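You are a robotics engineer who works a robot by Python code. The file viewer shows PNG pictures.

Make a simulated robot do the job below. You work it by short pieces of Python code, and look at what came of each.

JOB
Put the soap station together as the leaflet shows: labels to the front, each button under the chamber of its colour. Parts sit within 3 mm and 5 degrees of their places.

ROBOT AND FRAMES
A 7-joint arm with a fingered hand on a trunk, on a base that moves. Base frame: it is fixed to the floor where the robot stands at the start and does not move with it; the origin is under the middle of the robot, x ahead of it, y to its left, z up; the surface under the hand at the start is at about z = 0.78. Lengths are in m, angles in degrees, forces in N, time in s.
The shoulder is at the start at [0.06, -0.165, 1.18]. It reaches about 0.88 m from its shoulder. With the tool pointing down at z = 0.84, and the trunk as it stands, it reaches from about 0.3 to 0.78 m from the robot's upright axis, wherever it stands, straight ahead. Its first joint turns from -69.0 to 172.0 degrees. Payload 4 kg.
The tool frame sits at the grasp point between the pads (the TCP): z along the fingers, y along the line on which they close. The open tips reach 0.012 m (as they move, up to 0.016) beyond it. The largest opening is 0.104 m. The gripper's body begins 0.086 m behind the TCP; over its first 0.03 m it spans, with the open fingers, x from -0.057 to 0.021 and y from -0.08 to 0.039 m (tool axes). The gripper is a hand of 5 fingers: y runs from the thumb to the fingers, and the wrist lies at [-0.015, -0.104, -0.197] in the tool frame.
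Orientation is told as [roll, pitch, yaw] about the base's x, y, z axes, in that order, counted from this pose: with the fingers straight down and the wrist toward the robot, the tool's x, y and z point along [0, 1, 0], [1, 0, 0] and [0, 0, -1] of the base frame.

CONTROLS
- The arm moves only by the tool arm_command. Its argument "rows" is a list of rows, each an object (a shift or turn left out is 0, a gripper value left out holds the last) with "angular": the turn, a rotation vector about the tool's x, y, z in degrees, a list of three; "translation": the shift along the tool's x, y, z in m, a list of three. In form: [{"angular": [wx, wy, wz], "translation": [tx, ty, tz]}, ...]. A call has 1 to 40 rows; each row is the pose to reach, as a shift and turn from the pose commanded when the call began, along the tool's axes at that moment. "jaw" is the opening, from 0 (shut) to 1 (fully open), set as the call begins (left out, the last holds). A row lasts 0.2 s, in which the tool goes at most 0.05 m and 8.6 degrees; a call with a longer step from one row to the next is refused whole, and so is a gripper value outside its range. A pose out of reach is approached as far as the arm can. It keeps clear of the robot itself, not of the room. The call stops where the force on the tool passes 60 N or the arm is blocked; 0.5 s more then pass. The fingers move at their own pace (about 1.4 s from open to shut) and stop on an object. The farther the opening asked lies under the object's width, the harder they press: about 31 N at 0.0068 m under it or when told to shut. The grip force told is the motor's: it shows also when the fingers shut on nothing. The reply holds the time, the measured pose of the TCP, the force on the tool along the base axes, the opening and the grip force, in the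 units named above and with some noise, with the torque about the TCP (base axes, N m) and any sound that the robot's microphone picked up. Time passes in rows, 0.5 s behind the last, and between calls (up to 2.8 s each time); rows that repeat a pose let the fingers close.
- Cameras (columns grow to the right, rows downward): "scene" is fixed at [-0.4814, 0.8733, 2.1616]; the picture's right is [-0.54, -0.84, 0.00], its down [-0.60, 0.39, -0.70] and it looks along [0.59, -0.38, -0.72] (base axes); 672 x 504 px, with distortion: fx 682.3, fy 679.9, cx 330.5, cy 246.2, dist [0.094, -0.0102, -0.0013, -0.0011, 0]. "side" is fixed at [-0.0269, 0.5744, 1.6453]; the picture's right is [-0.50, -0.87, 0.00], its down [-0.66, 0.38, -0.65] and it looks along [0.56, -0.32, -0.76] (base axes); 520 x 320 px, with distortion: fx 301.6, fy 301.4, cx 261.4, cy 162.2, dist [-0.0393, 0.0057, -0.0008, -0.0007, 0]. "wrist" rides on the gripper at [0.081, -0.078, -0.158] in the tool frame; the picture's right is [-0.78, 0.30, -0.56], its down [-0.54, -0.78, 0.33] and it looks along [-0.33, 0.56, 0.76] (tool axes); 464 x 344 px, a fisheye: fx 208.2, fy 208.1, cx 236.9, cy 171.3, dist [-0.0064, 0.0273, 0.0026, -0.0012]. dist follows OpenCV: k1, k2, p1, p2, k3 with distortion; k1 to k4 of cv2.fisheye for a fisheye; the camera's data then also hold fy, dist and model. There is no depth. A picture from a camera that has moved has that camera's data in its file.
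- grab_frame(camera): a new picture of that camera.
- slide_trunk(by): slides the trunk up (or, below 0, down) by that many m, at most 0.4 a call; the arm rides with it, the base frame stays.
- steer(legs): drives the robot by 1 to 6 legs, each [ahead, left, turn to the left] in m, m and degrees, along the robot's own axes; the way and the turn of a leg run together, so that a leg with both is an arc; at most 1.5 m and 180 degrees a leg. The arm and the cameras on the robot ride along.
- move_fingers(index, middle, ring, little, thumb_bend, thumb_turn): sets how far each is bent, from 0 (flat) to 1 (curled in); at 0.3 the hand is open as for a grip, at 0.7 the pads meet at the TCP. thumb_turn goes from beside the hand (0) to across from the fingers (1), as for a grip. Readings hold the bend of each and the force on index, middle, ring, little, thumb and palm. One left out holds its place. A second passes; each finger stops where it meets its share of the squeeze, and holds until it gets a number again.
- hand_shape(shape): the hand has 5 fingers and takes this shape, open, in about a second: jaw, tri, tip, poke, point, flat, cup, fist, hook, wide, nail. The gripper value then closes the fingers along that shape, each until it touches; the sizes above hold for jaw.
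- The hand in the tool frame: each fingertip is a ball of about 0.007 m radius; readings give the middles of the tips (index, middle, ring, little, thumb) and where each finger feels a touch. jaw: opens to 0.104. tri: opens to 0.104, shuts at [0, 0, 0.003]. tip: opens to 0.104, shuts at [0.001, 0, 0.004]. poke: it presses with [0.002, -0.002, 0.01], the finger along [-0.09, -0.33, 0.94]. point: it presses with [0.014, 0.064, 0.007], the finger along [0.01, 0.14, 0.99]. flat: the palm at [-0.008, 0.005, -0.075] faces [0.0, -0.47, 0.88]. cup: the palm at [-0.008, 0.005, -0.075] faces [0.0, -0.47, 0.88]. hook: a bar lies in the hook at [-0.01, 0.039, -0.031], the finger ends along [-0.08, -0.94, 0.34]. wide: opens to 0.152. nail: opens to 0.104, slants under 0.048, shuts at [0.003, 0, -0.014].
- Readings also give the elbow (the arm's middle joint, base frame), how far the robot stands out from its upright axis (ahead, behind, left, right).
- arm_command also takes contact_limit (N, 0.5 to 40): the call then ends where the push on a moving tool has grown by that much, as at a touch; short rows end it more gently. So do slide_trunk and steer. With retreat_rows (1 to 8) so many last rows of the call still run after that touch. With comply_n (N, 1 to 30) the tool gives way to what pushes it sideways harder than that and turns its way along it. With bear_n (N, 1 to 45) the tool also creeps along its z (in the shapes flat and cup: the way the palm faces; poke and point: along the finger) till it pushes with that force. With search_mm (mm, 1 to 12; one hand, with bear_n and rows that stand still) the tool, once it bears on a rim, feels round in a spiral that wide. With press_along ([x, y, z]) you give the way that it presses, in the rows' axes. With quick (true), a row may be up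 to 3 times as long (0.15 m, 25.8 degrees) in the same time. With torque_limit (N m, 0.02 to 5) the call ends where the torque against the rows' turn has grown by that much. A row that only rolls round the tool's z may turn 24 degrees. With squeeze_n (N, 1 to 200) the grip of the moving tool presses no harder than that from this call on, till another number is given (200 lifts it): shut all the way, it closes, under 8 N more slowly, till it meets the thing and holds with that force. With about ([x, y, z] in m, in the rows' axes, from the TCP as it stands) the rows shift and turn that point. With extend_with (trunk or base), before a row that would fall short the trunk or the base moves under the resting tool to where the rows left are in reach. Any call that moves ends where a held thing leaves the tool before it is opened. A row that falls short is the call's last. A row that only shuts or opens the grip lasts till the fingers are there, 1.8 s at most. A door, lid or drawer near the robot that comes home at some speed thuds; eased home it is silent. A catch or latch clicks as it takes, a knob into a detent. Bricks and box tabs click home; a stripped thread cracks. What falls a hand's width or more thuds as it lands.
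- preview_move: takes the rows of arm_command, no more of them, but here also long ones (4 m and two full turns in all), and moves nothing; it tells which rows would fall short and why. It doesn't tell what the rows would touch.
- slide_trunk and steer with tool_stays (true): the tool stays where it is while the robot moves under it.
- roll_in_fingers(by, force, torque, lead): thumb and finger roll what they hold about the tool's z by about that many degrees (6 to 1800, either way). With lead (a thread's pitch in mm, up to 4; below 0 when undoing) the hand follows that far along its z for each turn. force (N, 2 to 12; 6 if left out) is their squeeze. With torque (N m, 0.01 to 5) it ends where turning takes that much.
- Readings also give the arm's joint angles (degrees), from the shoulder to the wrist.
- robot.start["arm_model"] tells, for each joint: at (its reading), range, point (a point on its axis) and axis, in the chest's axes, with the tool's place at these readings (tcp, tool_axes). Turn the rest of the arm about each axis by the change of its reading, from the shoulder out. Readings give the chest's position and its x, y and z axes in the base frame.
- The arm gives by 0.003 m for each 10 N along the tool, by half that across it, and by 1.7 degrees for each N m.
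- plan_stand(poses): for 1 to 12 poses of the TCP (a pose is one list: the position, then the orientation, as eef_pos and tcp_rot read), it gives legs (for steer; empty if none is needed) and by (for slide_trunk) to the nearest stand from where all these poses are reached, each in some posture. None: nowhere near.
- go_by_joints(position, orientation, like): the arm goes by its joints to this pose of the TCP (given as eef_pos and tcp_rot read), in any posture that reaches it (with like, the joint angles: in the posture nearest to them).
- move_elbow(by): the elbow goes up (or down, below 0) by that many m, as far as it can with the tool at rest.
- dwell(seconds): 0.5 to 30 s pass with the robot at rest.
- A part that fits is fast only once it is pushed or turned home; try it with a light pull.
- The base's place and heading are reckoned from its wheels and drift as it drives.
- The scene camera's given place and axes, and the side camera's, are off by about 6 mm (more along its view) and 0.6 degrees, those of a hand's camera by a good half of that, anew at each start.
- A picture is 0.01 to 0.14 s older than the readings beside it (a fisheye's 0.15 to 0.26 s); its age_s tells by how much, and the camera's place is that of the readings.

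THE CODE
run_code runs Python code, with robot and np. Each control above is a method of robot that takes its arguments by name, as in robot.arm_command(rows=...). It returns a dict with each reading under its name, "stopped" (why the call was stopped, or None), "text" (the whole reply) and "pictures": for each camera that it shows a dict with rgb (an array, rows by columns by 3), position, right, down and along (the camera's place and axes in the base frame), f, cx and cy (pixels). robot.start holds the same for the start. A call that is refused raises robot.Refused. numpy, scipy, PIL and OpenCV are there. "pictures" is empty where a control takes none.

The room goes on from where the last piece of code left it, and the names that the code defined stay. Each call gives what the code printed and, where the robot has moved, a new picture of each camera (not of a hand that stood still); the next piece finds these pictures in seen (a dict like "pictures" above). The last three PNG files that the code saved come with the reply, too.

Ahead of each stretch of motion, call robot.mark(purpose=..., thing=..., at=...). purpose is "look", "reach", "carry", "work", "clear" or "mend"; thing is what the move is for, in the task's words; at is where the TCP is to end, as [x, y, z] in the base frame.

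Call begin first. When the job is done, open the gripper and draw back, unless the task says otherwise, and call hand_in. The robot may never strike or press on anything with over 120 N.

Request:
begin()

```text
The code runs in /workdir/runs/start0.
time_s: 0.0
eef_pos: [0.6496, -0.1857, 1.0936]
tcp_rot: [0.0, 0.1, 0.0]
ft_force: [1.0, -0.2, -0.2]
ft_torque: [-0.02, -0.03, 0.0]
finger_gap: 0.1036
grip_force: 0.0
shape: jaw
bend: [0.3, 0.3, 0.3, 0.3, 0.3, 0.97]
finger forces: [0.0, 0.0, 0.0, 0.1, 0.0, 0.0]
fingertips: [[0.0057, 0.0583, 0.0029], [-0.0101, 0.0584, 0.0042], [-0.028, 0.0585, -0.0001], [-0.0428, 0.0573, -0.0189], [0.0004, -0.0591, 0.0022]]
joint angles: [76.3, 39.4, -48.8, 89.6, 53.1, -92.4, 35.2]
elbow: [0.3269, -0.3718, 1.1287]
trunk travel left (down, up): [-0.675, 0.235]
robot x, y, heading: [0.0029, -0.0012, 0.1]
stands out: [0.727, 0.24, 0.24, 0.454]
chest position: [0.003, -0.003, 1.1799]
chest axes: [[1.0, 0.0, -0.003], [0.0, 1.0, 0.0027], [0.003, -0.0027, 1.0]]
at 0 s; pictures: scene, wrist, side
```

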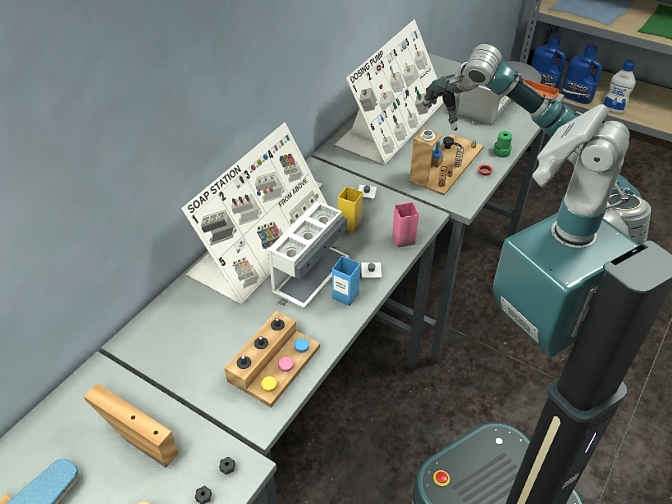

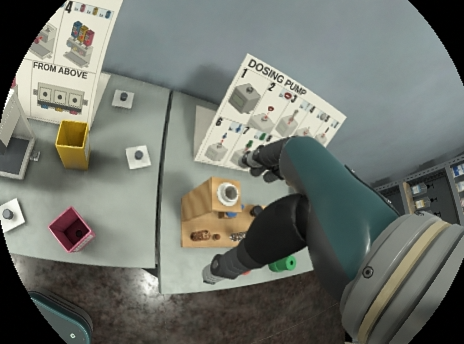

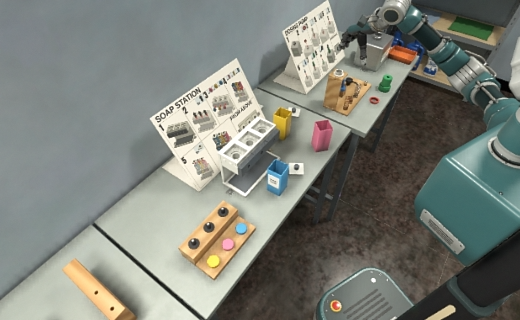

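```python
import cv2, json
from PIL import Image
S=robot.start
print(S.keys())
for k,v in S['pictures'].items():
    print(k,{a:(b if a!='rgb' else b.shape) for a,b in v.items()})
print(S['arm_model'])
def crop(img,box,s,name):
    x0,y0,x1,y1=box
    im=cv2.resize(img[y0:y1,x0:x1],None,fx=s,fy=s,interpolation=cv2.INTER_CUBIC)
    Image.fromarray(im).save(name)
crop(S['pictures']['scene']['rgb'],(170,110,350,310),6,'a.png')
crop(S['pictures']['scene']['rgb'],(210,170,440,420),5,'b.png')
crop(S['pictures']['wrist']['rgb'],(0,0,200,270),5,'c.png')
```

```text
dict_keys(['stopped', 'text', 'time_s', 'eef_pos', 'tcp_rot', 'ft_force', 'ft_torque', 'finger_gap', 'grip_force', 'shape', 'bend', 'finger forces', 'fingertips', 'joint angles', 'elbow', 'trunk travel left (down, up)', 'robot x, y, heading', 'stands out', 'chest position', 'chest axes', 'pictures', 'arm_model'])
scene {'position': array([-0.4814,  0.8733,  2.1616]), 'right': array([-0.5419, -0.8404,  0.    ]), 'down': array([-0.6017,  0.388 , -0.6981]), 'along': array([ 0.5867, -0.3783, -0.716 ]), 'f': 682.3, 'cx': 330.5, 'cy': 246.2, 'fy': 679.9, 'dist': array([ 0.094 , -0.0102, -0.0013, -0.0011,  0.    ]), 'model': 'radial', 'age_s': 0.028, 'rgb': (504, 672, 3)}
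wrist {'position': array([ 0.5714, -0.1033,  1.2507]), 'right': array([ 0.2957, -0.7769,  0.5558]), 'down': array([-0.7772, -0.534 , -0.3329]), 'along': array([ 0.5554, -0.3336, -0.7618]), 'f': 208.2, 'cx': 236.9, 'cy': 171.3, 'fy': 208.1, 'dist': array([-0.0064,  0.0273,  0.0026, -0.0012]), 'model': 'fisheye', 'age_s': 0.183, 'rgb': (344, 464, 3)}
side {'position': array([-0.0269,  0.5744,  1.6453]), 'right': array([-0.4992, -0.8665,  0.    ]), 'down': array([-0.6599,  0.3801, -0.6481]), 'along': array([ 0.5616, -0.3235, -0.7615]), 'f': 301.6, 'cx': 261.4, 'cy': 162.2, 'fy': 301.4, 'dist': array([-0.0393,  0.0057, -0.0008, -0.0007,  0.    ]), 'model': 'radial', 'age_s': 0.028, 'rgb': (320, 520, 3)}
{'at': [76.32, 39.44, -48.82, 89.61, 53.13, -92.43, 35.2], 'range': [[-66.0, 170.0], [-23.0, 147.0], [-147.0, 147.0], [2.0, 144.0], [-164.0, 164.0], [-115.0, 115.0], [-172.0, 172.0]], 'point': [[0.0564, -0.0919, 0.0003], [0.0564, -0.1619, 0.0005], [0.133, -0.2267, -0.0177], [0.3241, -0.3664, -0.0497], [0.4029, -0.32, 0.0005], [0.5386, -0.1941, 0.1149], [0.5719, -0.1943, 0.0711]], 'axis': [[0.0, -1.0, 0.0027], [-0.2336, -0.0026, -0.9723], [0.7509, -0.6358, -0.1787], [-0.2309, -0.5063, 0.8309], [0.6238, 0.5783, 0.5258], [0.4588, -0.8155, 0.3527], [0.6058, -0.0034, -0.7956]], 'slides': [False, False, False, False, False, False, False], 'tcp': [0.644, -0.1799, -0.0819], 'tool_axes': [[-0.0002, 1.0, -0.0044], [1.0, 0.0003, 0.0049], [0.0049, -0.0044, -1.0]]}
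at 0 s; pictures: a.png, b.png, c.png
```

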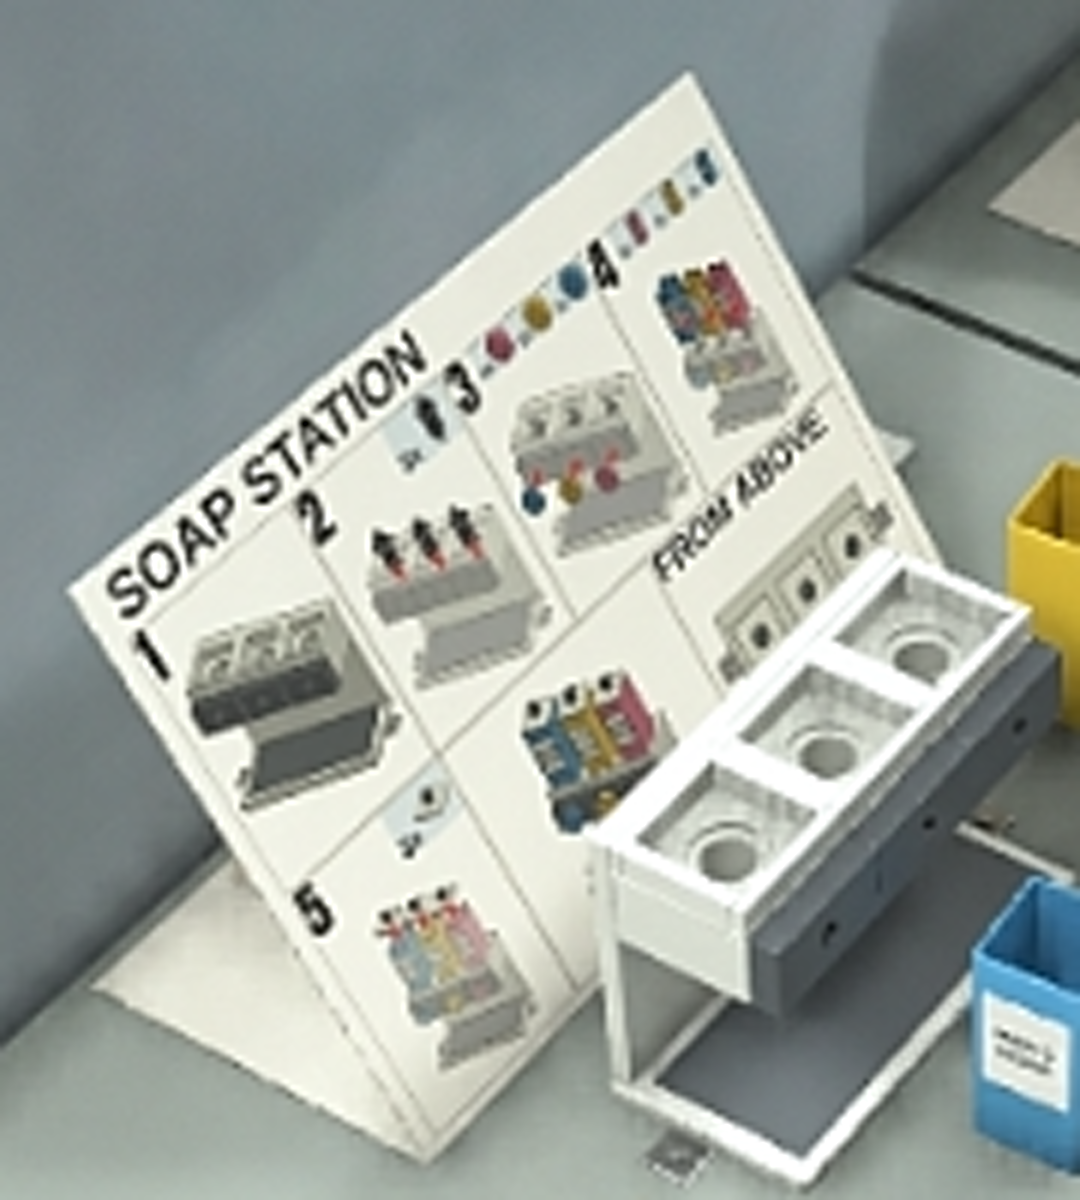

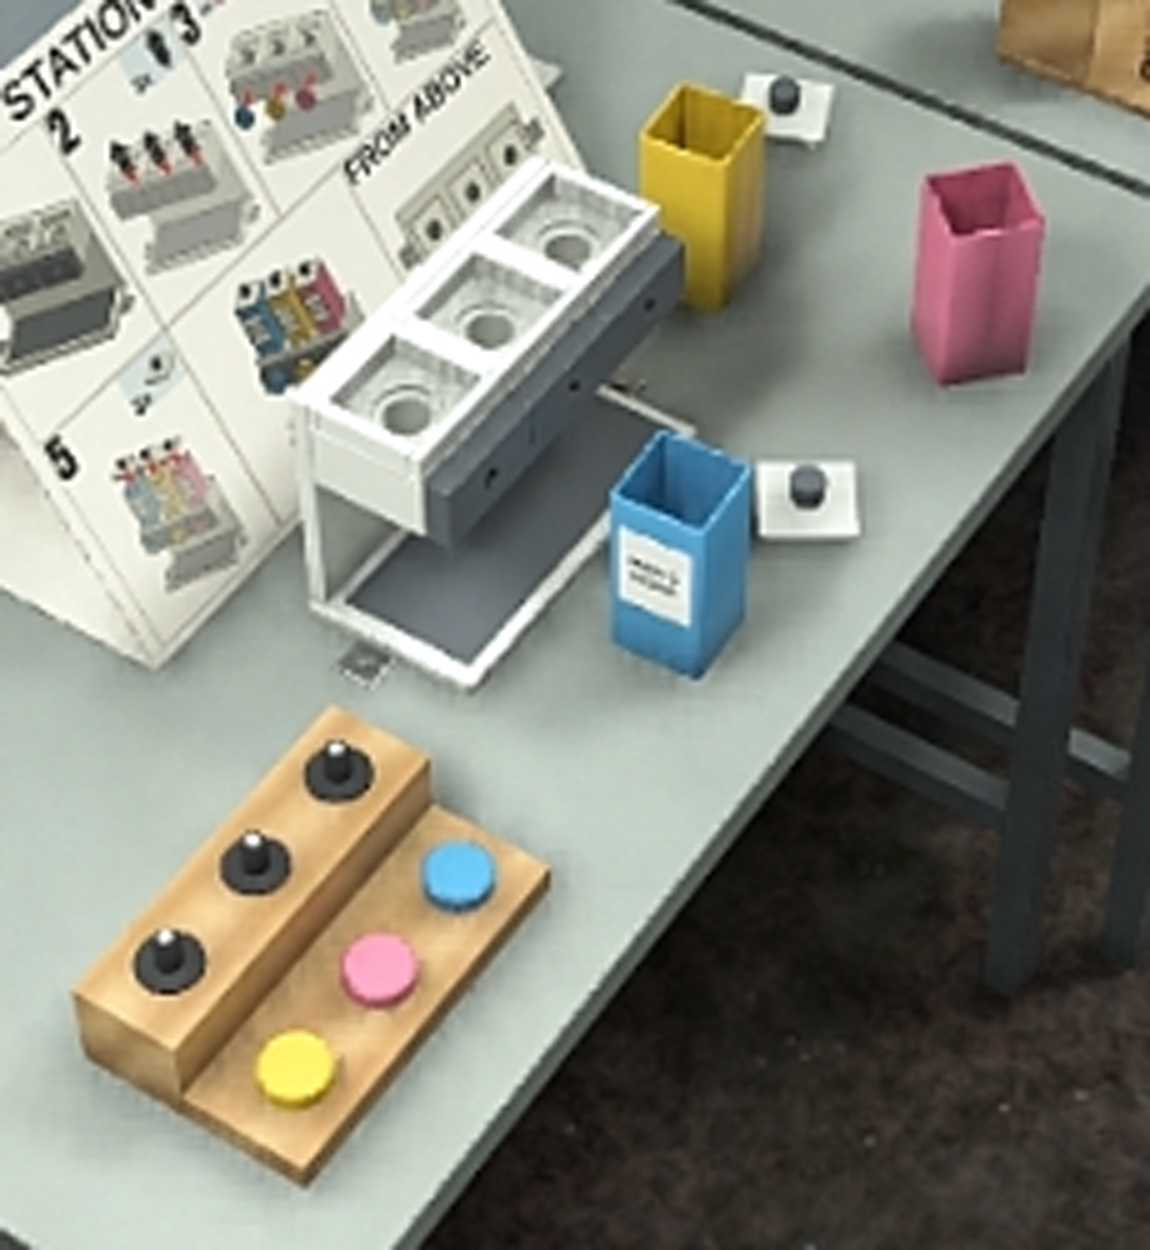

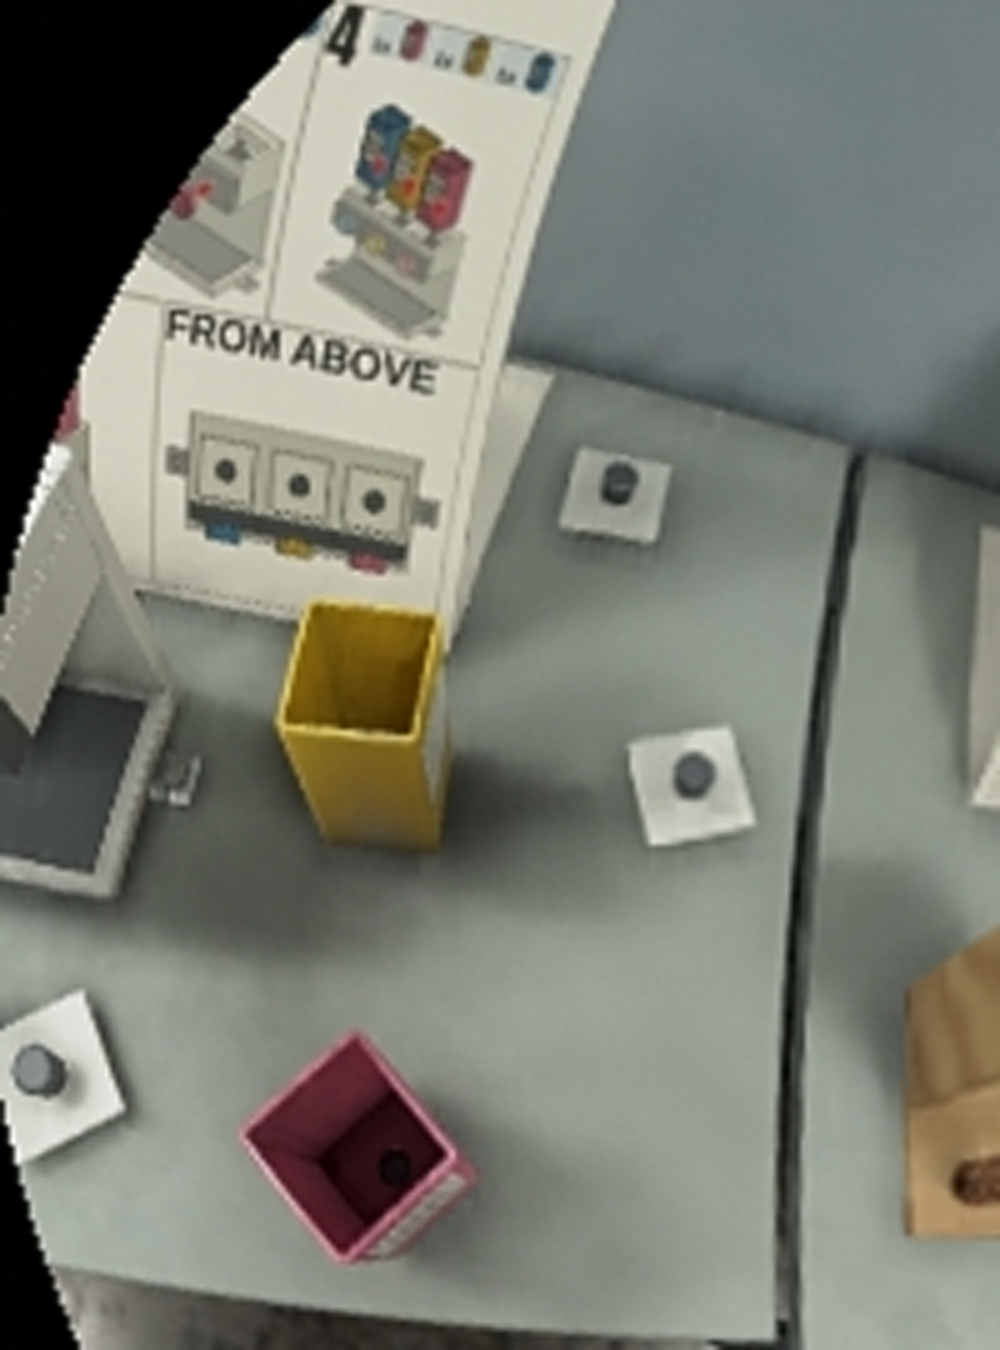

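```python
from scipy.spatial.transform import Rotation as Ro
from scipy.optimize import least_squares
np.set_printoptions(precision=4,suppress=True,linewidth=160)
def grab(cam,n=6):
    ims=[];p=None
    for i in range(n):
        r=robot.grab_frame(camera=cam); p=r['pictures'][cam]; ims.append(p['rgb'].astype(np.float32))
    p=dict(p); p['rgb']=np.clip(np.mean(ims,0)+0.5,0,255).astype(np.uint8); p['stack']=ims
    return p
def Kd(c): return np.array([[c['f'],0,c['cx']],[0,c['fy'],c['cy']],[0,0,1.]]),np.array(c['dist'],float)
def Rc(c):
    R=np.array([c['right'],c['down'],c['along']]).T
    u,s,vt=np.linalg.svd(R); return u@vt
def proj(c,P):
    P=np.atleast_2d(np.array(P,float)); X=(P-c['position'])@Rc(c); K,d=Kd(c)
    if c['model']=='fisheye':
        r=np.hypot(X[:,0],X[:,1]); th=np.arctan2(r,X[:,2]); t=th*(1+d[0]*th**2+d[1]*th**4+d[2]*th**6+d[3]*th**8)
        s=t/np.maximum(r,1e-12); return np.c_[K[0,0]*X[:,0]*s+K[0,2],K[1,1]*X[:,1]*s+K[1,2]]
    return cv2.projectPoints(X.reshape(-1,1,3),np.zeros(3),np.zeros(3),K,d)[0].reshape(-1,2)
def ray(c,uv):
    uv=np.atleast_2d(np.array(uv,float)); K,d=Kd(c)
    if c['model']=='fisheye':
        x=(uv[:,0]-K[0,2])/K[0,0]; y=(uv[:,1]-K[1,2])/K[1,1]; t=np.hypot(x,y); th=t.copy()
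        for i in range(20):
            f=th*(1+d[0]*th**2+d[1]*th**4+d[2]*th**6+d[3]*th**8)-t; th=th-f/(1+3*d[0]*th**2+5*d[1]*th**4+7*d[2]*th**6+9*d[3]*th**8)
        s=np.sin(th)/np.maximum(t,1e-12); X=np.c_[x*s,y*s,np.cos(th)]
    else:
        n=cv2.undistortPoints(uv.reshape(-1,1,2),K,d).reshape(-1,2); X=np.c_[n,np.ones(len(n))]; X/=np.linalg.norm(X,axis=1)[:,None]
    return X@Rc(c).T
def onz(c,uv,z):
    d=ray(c,uv); t=(z-c['position'][2])/d[:,2]; return c['position']+d*t[:,None]
def tri(obs):
    A=np.zeros((3,3));b=np.zeros(3)
    for c,uv in obs:
        d=ray(c,uv)[0]; M=np.eye(3)-np.outer(d,d); A+=M;b+=M@c['position']
    P=np.linalg.solve(A,b)
    return P,[np.round(proj(c,P)[0]-np.array(uv),1) for c,uv in obs]
def zoom(c,box,s,name,pts=None,lines=None,grid=10,gamma=1.0):
    img=c['rgb'] if isinstance(c,dict) else c
    x0,y0,x1,y1=box
    sub=img[y0:y1,x0:x1]
    if gamma!=1: sub=(255*(sub/255.)**gamma).astype(np.uint8)
    im=cv2.resize(sub,None,fx=s,fy=s,interpolation=cv2.INTER_CUBIC).copy()
    f=lambda u,v:(int(round((u-x0+0.5)*s-0.5)),int(round((v-y0+0.5)*s-0.5)))
    if grid:
        for u in range(-(-x0//grid)*grid,x1,grid):
            a=f(u,y0)[0]; cv2.line(im,(a,0),(a,8),(255,0,0),1); cv2.putText(im,str(u),(a-12,20),0,0.38,(255,0,0),1)
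        for v in range(-(-y0//grid)*grid,y1,grid):
            a=f(x0,v)[1]; cv2.line(im,(0,a),(8,a),(255,0,0),1); cv2.putText(im,str(v),(10,a+4),0,0.38,(255,0,0),1)
    if lines is not None:
        for L in lines:
            q=[f(*p) for p in L]
            for a,b in zip(q[:-1],q[1:]): cv2.line(im,a,b,(0,255,0),1,cv2.LINE_AA)
    if pts is not None:
        for p in pts: cv2.drawMarker(im,f(*p),(255,0,0),cv2.MARKER_CROSS,9,1)
    if name: Image.fromarray(im).save(name)
    return im
sc0=grab('scene',10); sd0=grab('side',10); w0=grab('wrist',10)
print(np.std(np.array(sc0['stack']),0).mean(),np.std(np.array(sd0['stack']),0).mean(),np.std(np.array(w0['stack']),0).mean())
zoom(sc0,(260,175,430,315),7,'a.png')
zoom(sd0,(205,95,345,205),8,'b.png')
zoom(sc0,(215,300,330,410),9,'c.png')
r=robot.grab_frame(camera='side'); print(r['text'])
```

```text
0.71508807 0.7224334 4.820356
taken
at 0 s; pictures: a.png, b.png, c.png
```

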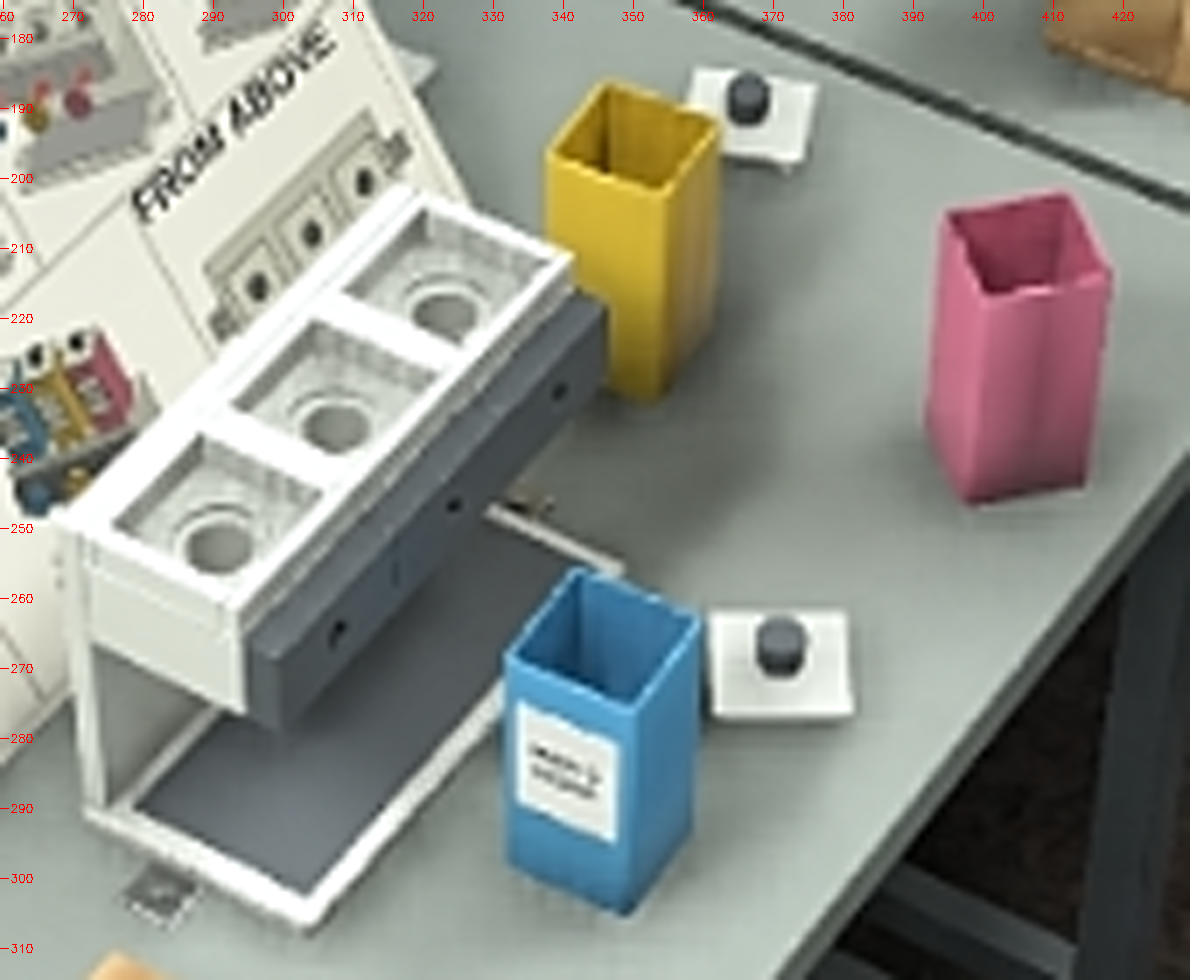

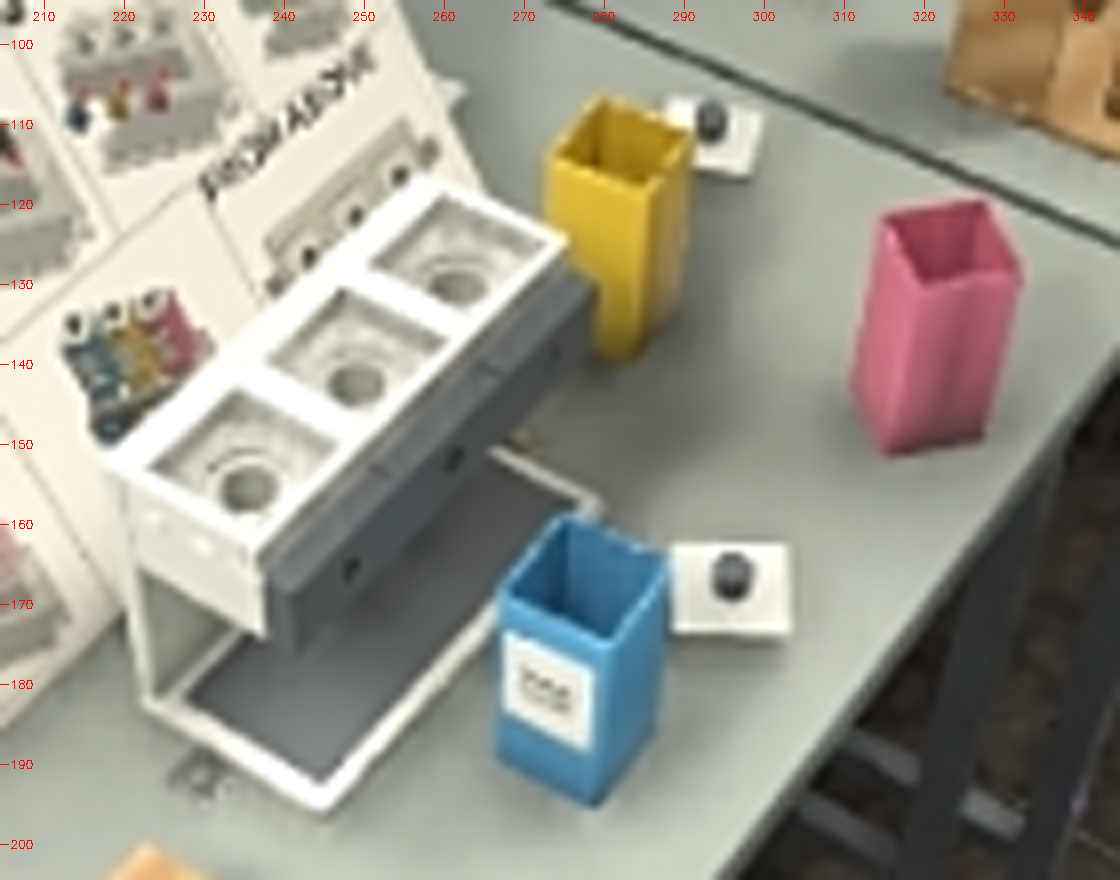

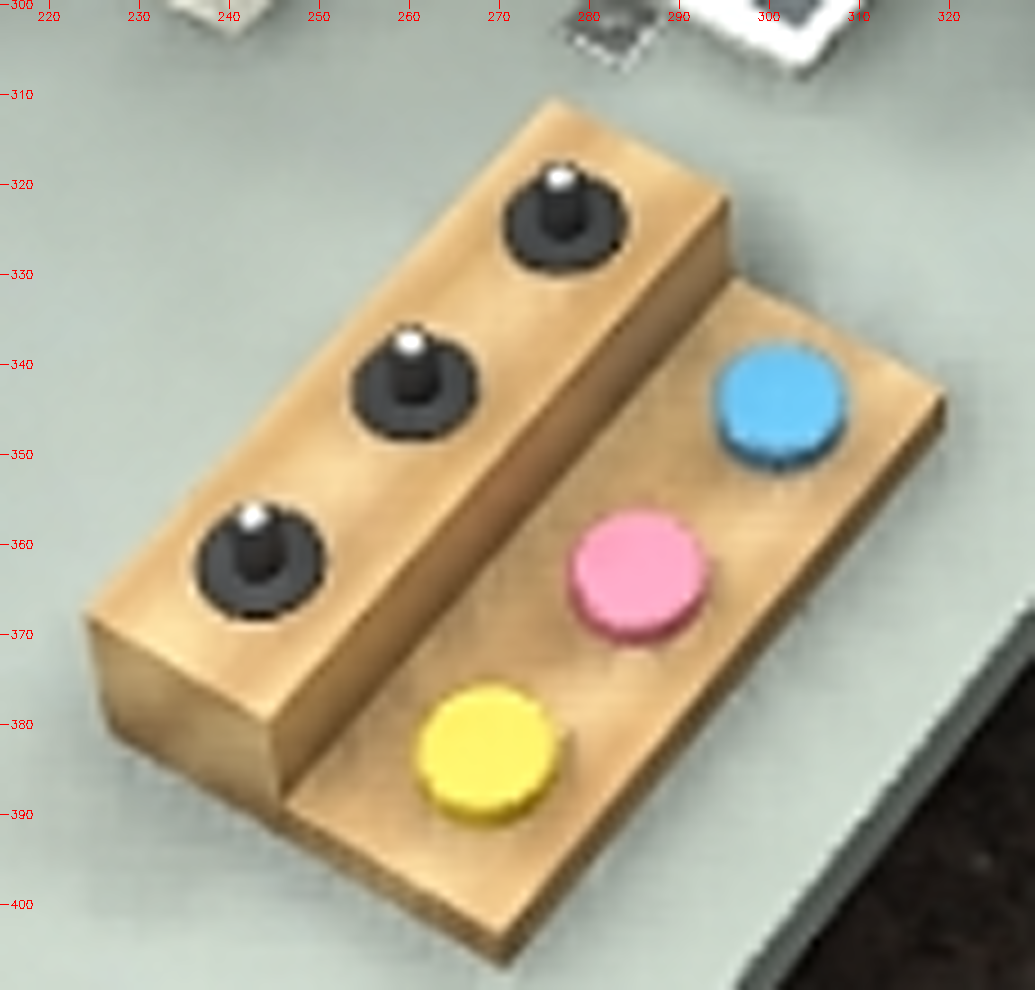

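```python
def zp(box,s,x,y): return (box[0]+(x+0.5)/s-0.5, box[1]+(y+0.5)/s-0.5)
A=lambda x,y: zp((260,175),7,x,y); B=lambda x,y: zp((205,95),8,x,y); C=lambda x,y: zp((215,300),9,x,y)
W=lambda x,y: zp((0,0),5,x,y)
print('lid1 knob',tri([(sc0,A(782,637)),(sd0,B(733,570)),(w0,W(36,1068))]))
print('lid2 knob',tri([(sc0,A(748,90)),(sd0,B(711,115)),(w0,W(695,773))]))
print('pink top a',tri([(sc0,A(942,213)),(sd0,B(880,215)),(w0,W(357,1035))]))
print('pink top b',tri([(sc0,A(988,298)),(sd0,B(920,283)),(w0,W(242,1133))]))
print('pink top c',tri([(sc0,A(1112,273)),(sd0,B(1022,268)),(w0,W(345,1262))]))
print('pink top d',tri([(sc0,A(1066,192)),(sd0,B(985,199)),(w0,W(473,1168))]))
print('yel top a',tri([(sc0,A(608,82)),(sd0,B(605,97)),(w0,W(438,610))]))
print('yel top b',tri([(sc0,A(546,152)),(sd0,B(547,155)),(w0,W(312,602))]))
print('yel top c',tri([(sc0,A(662,193)),(sd0,B(640,187)),(w0,W(278,728))]))
print('yel top d',tri([(sc0,A(722,122)),(sd0,B(695,130)),(w0,W(420,738))]))
print('base corner',tri([(sc0,A(622,570)),(sd0,B(600,500)),(w0,W(110,890))]))
for n,uv in dict(rackFL=C(503,968),rackBL=C(108,730),stFL=A(312,930),stBL=A(85,822),blueb1=A(628,915),blueb2=A(508,866),blueb3=A(695,828),pinkb1=A(968,505),pinkb2=A(1087,487),pinkb3=A(926,420),yelb=A(655,405)).items():
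    print(n,onz(sc0,uv,0.78))
for n,uv in dict(tbl1=(264,452),tbl2=(449,211),tbl3=(102,349),tbl4=(313,156),leafL=(240,303)).items(): print(n,onz(sc0,uv,0.78))
print(onz(w0,W(620,500),0.79))
zoom(w0,(0,0,232,344),4,'a.png',grid=20)
zoom(sc0,(0,0,672,504),2,'b.png',grid=50)
```

```text
lid1 knob (array([0.5096, 0.1127, 0.8089]), [array([-2.8,  0.2]), array([ 1.9, -0.2]), array([0.1, 0.6])])
lid2 knob (array([ 0.7751, -0.0555,  0.8134]), [array([-2.8,  0.7]), array([ 2. , -0.4]), array([0.1, 0. ])])
pink top a (array([ 0.5926, -0.0173,  0.9006]), [array([-2.8,  0.6]), array([ 2.2, -0.3]), array([ 0.2, -0.2])])
pink top b (array([ 0.5452, -0.003 ,  0.9019]), [array([-3.2,  0. ]), array([2., 0.]), array([0.4, 1. ])])
pink top c (array([ 0.5301, -0.0504,  0.9017]), [array([-3.5,  0.3]), array([ 2.3, -0.1]), array([0.6, 0.6])])
pink top d (array([ 0.579 , -0.0693,  0.8968]), [array([-2.5,  0.5]), array([ 2.4, -0.1]), array([ 0.1, -1.3])])
yel top a (array([0.726 , 0.0502, 0.9038]), [array([-2.6,  0.4]), array([ 1.6, -0.6]), array([-0.2,  1. ])])
yel top b (array([0.7037, 0.0941, 0.9019]), [array([-2.5,  1. ]), array([ 2.2, -0.4]), array([ 0.1, -0.9])])
yel top c (array([0.6596, 0.0695, 0.903 ]), [array([-2.8,  0.5]), array([ 2.5, -0. ]), array([ 0.1, -1.1])])
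yel top d (array([0.685 , 0.0239, 0.9008]), [array([-3. ,  0.3]), array([ 2. , -0.3]), array([0. , 0.6])])
base corner (array([0.5836, 0.1366, 0.7961]), [array([-2.7, -0.2]), array([1.7, 0.1]), array([0. , 0.5])])
rackFL [[0.2914 0.5383 0.78  ]]
rackBL [[0.4097 0.5905 0.78  ]]
stFL [[0.5004 0.3217 0.78  ]]
stBL [[0.5921 0.3665 0.78  ]]
blueb1 [[0.4428 0.2191 0.78  ]]
blueb2 [[0.487  0.2437 0.78  ]]
blueb3 [[0.4644 0.174  0.78  ]]
pinkb1 [[ 0.5459 -0.0155  0.78  ]]
pinkb2 [[ 0.528 -0.062  0.78 ]]
pinkb3 [[ 0.5945 -0.0303  0.78  ]]
yelb [[0.6621 0.0582 0.78  ]]
tbl1 [[0.2028 0.6036 0.78  ]]
tbl2 [[ 0.583  -0.2318  0.78  ]]
tbl3 [[0.657  0.8018 0.78  ]]
tbl4 [[ 1.0257 -0.0311  0.78  ]]
leafL [[0.604  0.4543 0.78  ]]
[[0.8909 0.0715 0.79  ]]
at 0 s; pictures: a.png, b.png
```

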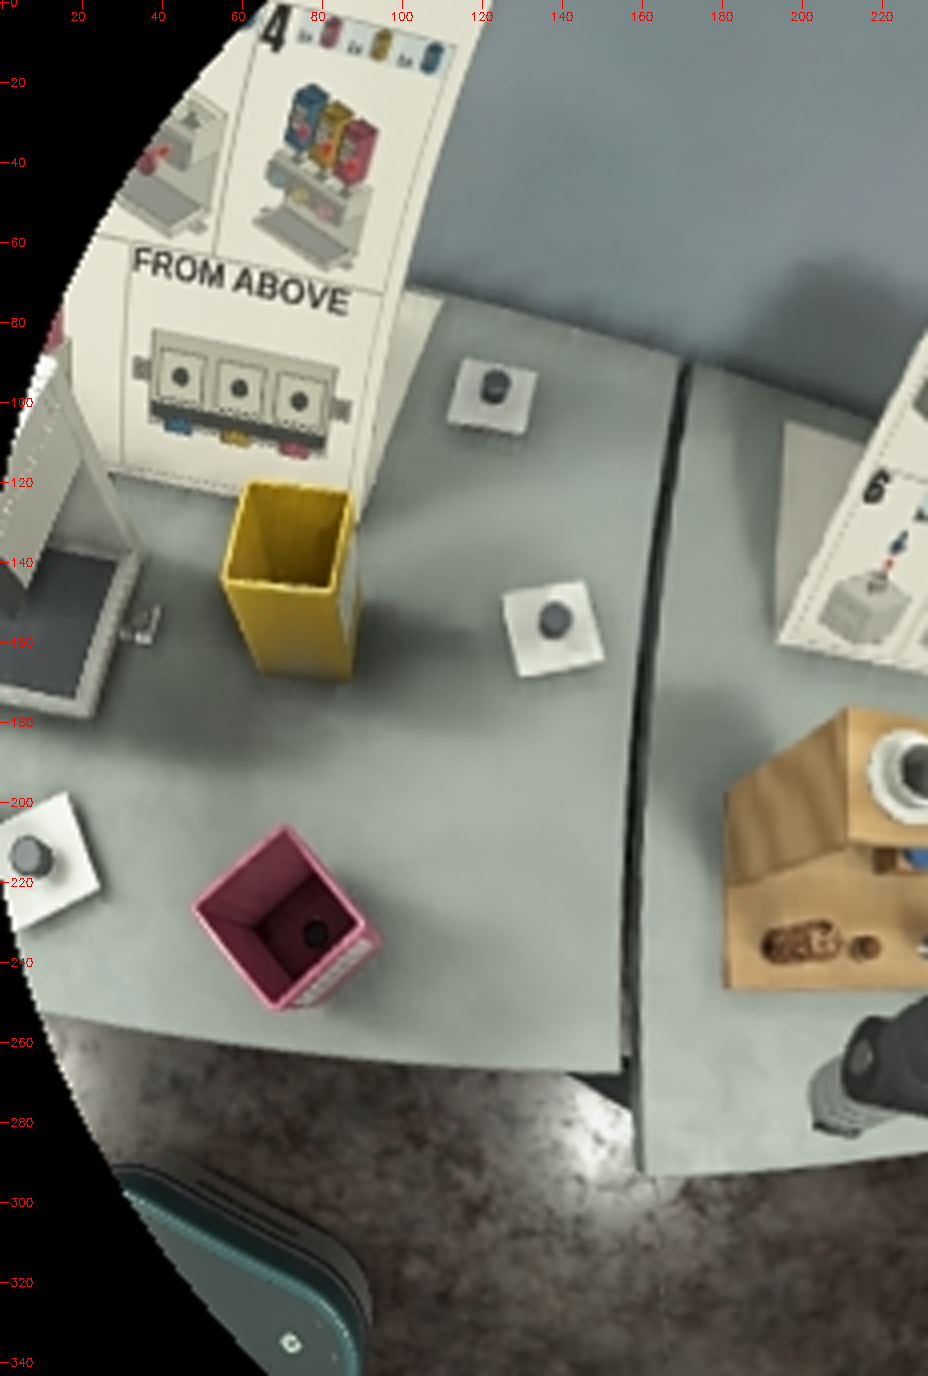

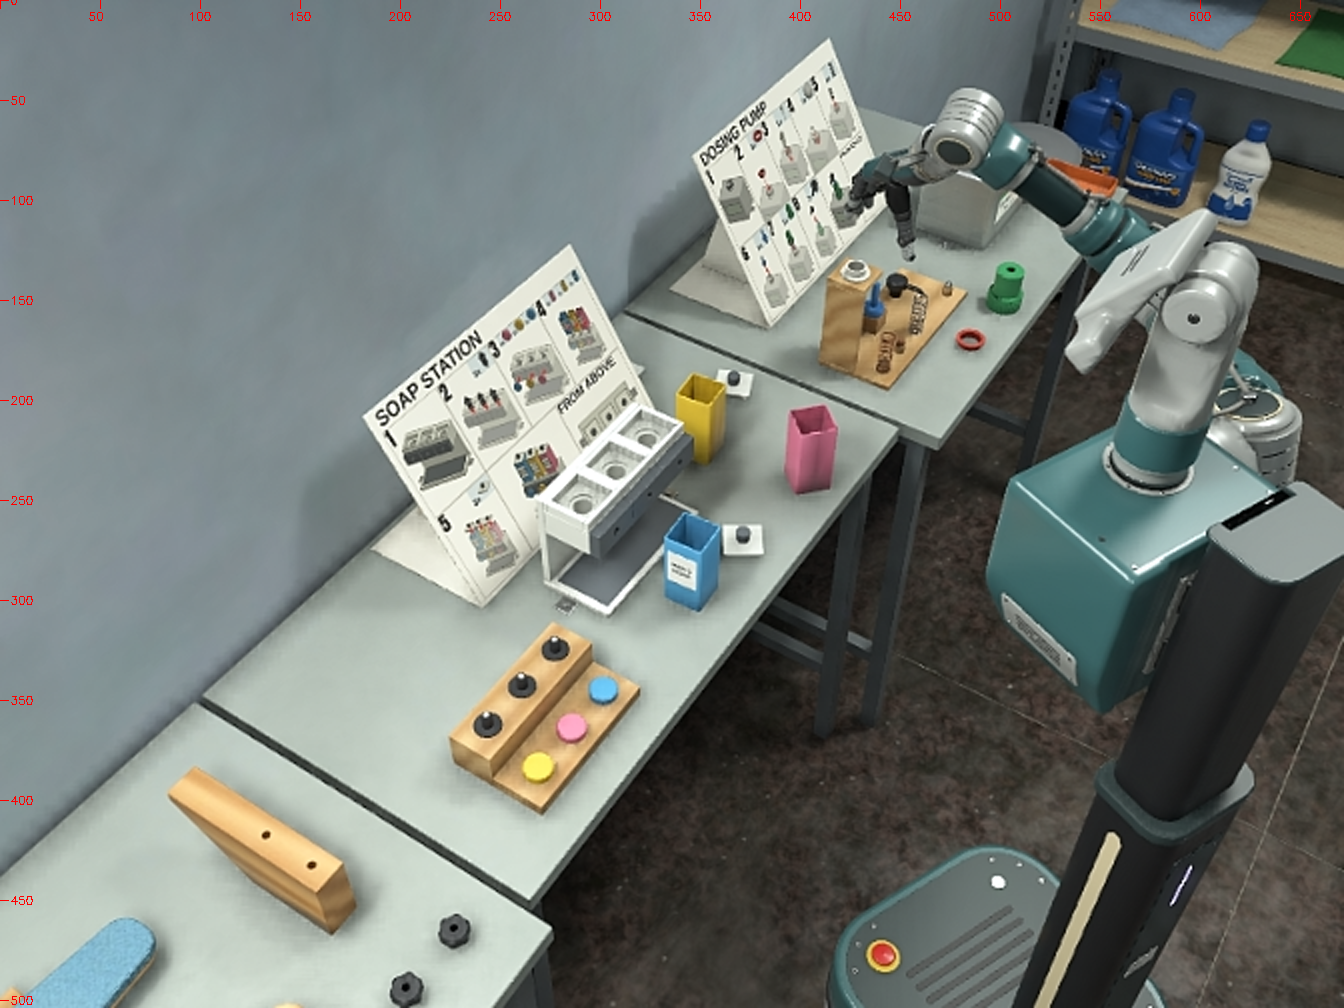

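```python
TH=np.radians(24.4); U=np.array([np.cos(TH),np.sin(TH),0]); V=np.array([-np.sin(TH),np.cos(TH),0]); Z=np.array([0,0,1.])
def uvz(P): P=np.array(P); return np.stack([P@U,P@V,P@Z],-1)
def height(c,bot,top,z0=0.78):
    P=onz(c,bot,z0)[0]
    r=least_squares(lambda h:proj(c,[P[0],P[1],h[0]])[0]-np.array(top),[0.9]); return uvz(P),r.x[0],r.fun
print('station back',height(sc0,A(85,822),A(55,515)))
print('blue',height(sc0,A(628,915),A(632,712)))
print('pink',height(sc0,A(968,505),A(988,298)))
print('rack low',height(sc0,C(503,968),C(503,935)))
print('rack hi',height(sc0,C(108,730),C(88,617)))
def onplane(c,uv,n,d):
    r=ray(c,uv); t=(d-c['position']@n)/(r@n); return c['position']+r*t[:,None]
for n,uv in dict(topFL=A(235,612),topBL=A(55,515),topFR=A(577,257),topBR=A(398,183),p1a=A(113,523),p1b=A(203,432),p1c=A(325,492),p1d=A(237,582),p3a=A(343,293),p3b=A(427,207),p3c=A(545,265),p3d=A(463,348)).items():
    print(n,uvz(onz(sc0,uv,0.93)))
for n,uv in dict(darkTL=A(280,655),darkBL=A(283,737),whiteBL=A(245,715),whiteTL=A(235,612),darkTL2=A(246,635)).items():
    print(n,uvz(onplane(sc0,uv,V,0.088)))
for n,uv in dict(h1=A(338,632),h2=A(454,505),h3=A(560,391)).items():
    print(n,uvz(onplane(sc0,uv,U,0.585)))
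for n,uv in dict(b1=A(632,712),b2=A(505,655),b3=A(580,568),b4=A(703,615)).items(): print(n,uvz(onz(sc0,uv,0.895)))
for n,uv in dict(v1=C(565,221),v2=C(415,386),v3=C(261,562)).items(): print(n,uvz(onz(sc0,uv,0.825)))
for n,uv in dict(blue=C(781,397),pink=C(639,568),yel=C(488,747)).items(): print(n,uvz(onz(sc0,uv,0.805)))
for n,uv in dict(TL=(182,208),TR=(285,122)).items(): print(n,uvz(onplane(sc0,uv,V,0.165 if n=='TL' else -0.21)))
print(uvz(onz(sc0,(240,303),0.78)),uvz(onz(w0,W(445,655),0.78)))
```

```text
station back (array([0.6906, 0.0891, 0.78  ]), np.float64(0.9476741017340844), array([ 0.1231, -0.0118]))
blue (array([0.4938, 0.0166, 0.78  ]), np.float64(0.8937350541158376), array([0.3258, 0.0101]))
pink (array([ 0.4908, -0.2396,  0.78  ]), np.float64(0.894899120037974), array([0.1678, 0.0172]))
rack low (array([0.4878, 0.3699, 0.78  ]), np.float64(0.7954548120661599), array([-0.4123,  0.047 ]))
rack hi (array([0.617 , 0.3685, 0.78  ]), np.float64(0.8317898216555878), array([-0.1584,  0.0302]))
topFL [[0.6205 0.0804 0.93  ]]
topBL [[0.7021 0.0762 0.93  ]]
topFR [[ 0.6173 -0.141   0.93  ]]
topBR [[ 0.6975 -0.1393  0.93  ]]
p1a [[0.6822 0.0682 0.93  ]]
p1b [[0.6819 0.0128 0.93  ]]
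p1c [[0.6272 0.0141 0.93  ]]
p1d [[0.6282 0.068  0.93  ]]
p3a [[ 0.6806 -0.0765  0.93  ]]
p3b [[ 0.6806 -0.1338  0.93  ]]
p3c [[ 0.6251 -0.1307  0.93  ]]
p3d [[ 0.6264 -0.0758  0.93  ]]
darkTL [[0.596 0.088 0.929]]
darkBL [[0.5964 0.088  0.8854]]
whiteBL [[0.6128 0.088  0.8872]]
whiteTL [[0.6146 0.088  0.9403]]
darkTL2 [[0.6104 0.088  0.9309]]
h1 [[0.585  0.0681 0.9292]]
h2 [[ 0.585  -0.0063  0.9291]]
h3 [[ 0.585  -0.0779  0.9278]]
b1 [[0.4939 0.018  0.895 ]]
b2 [[0.5467 0.0193 0.895 ]]
b3 [[ 0.547  -0.0319  0.895 ]]
b4 [[ 0.4971 -0.0361  0.895 ]]
v1 [[0.5925 0.1949 0.825 ]]
v2 [[0.5936 0.2613 0.825 ]]
v3 [[0.5933 0.3277 0.825 ]]
blue [[0.5183 0.2    0.805 ]]
pink [[0.5184 0.2657 0.805 ]]
yel [[0.519  0.3315 0.805 ]]
TL [[0.8806 0.165  1.0462]]
TR [[ 0.8419 -0.21    1.0876]]
[[0.7378 0.1642 0.78  ]] [[ 0.734  -0.2374  0.78  ]]
at 0 s; pictures: none, as the robot has not moved
```

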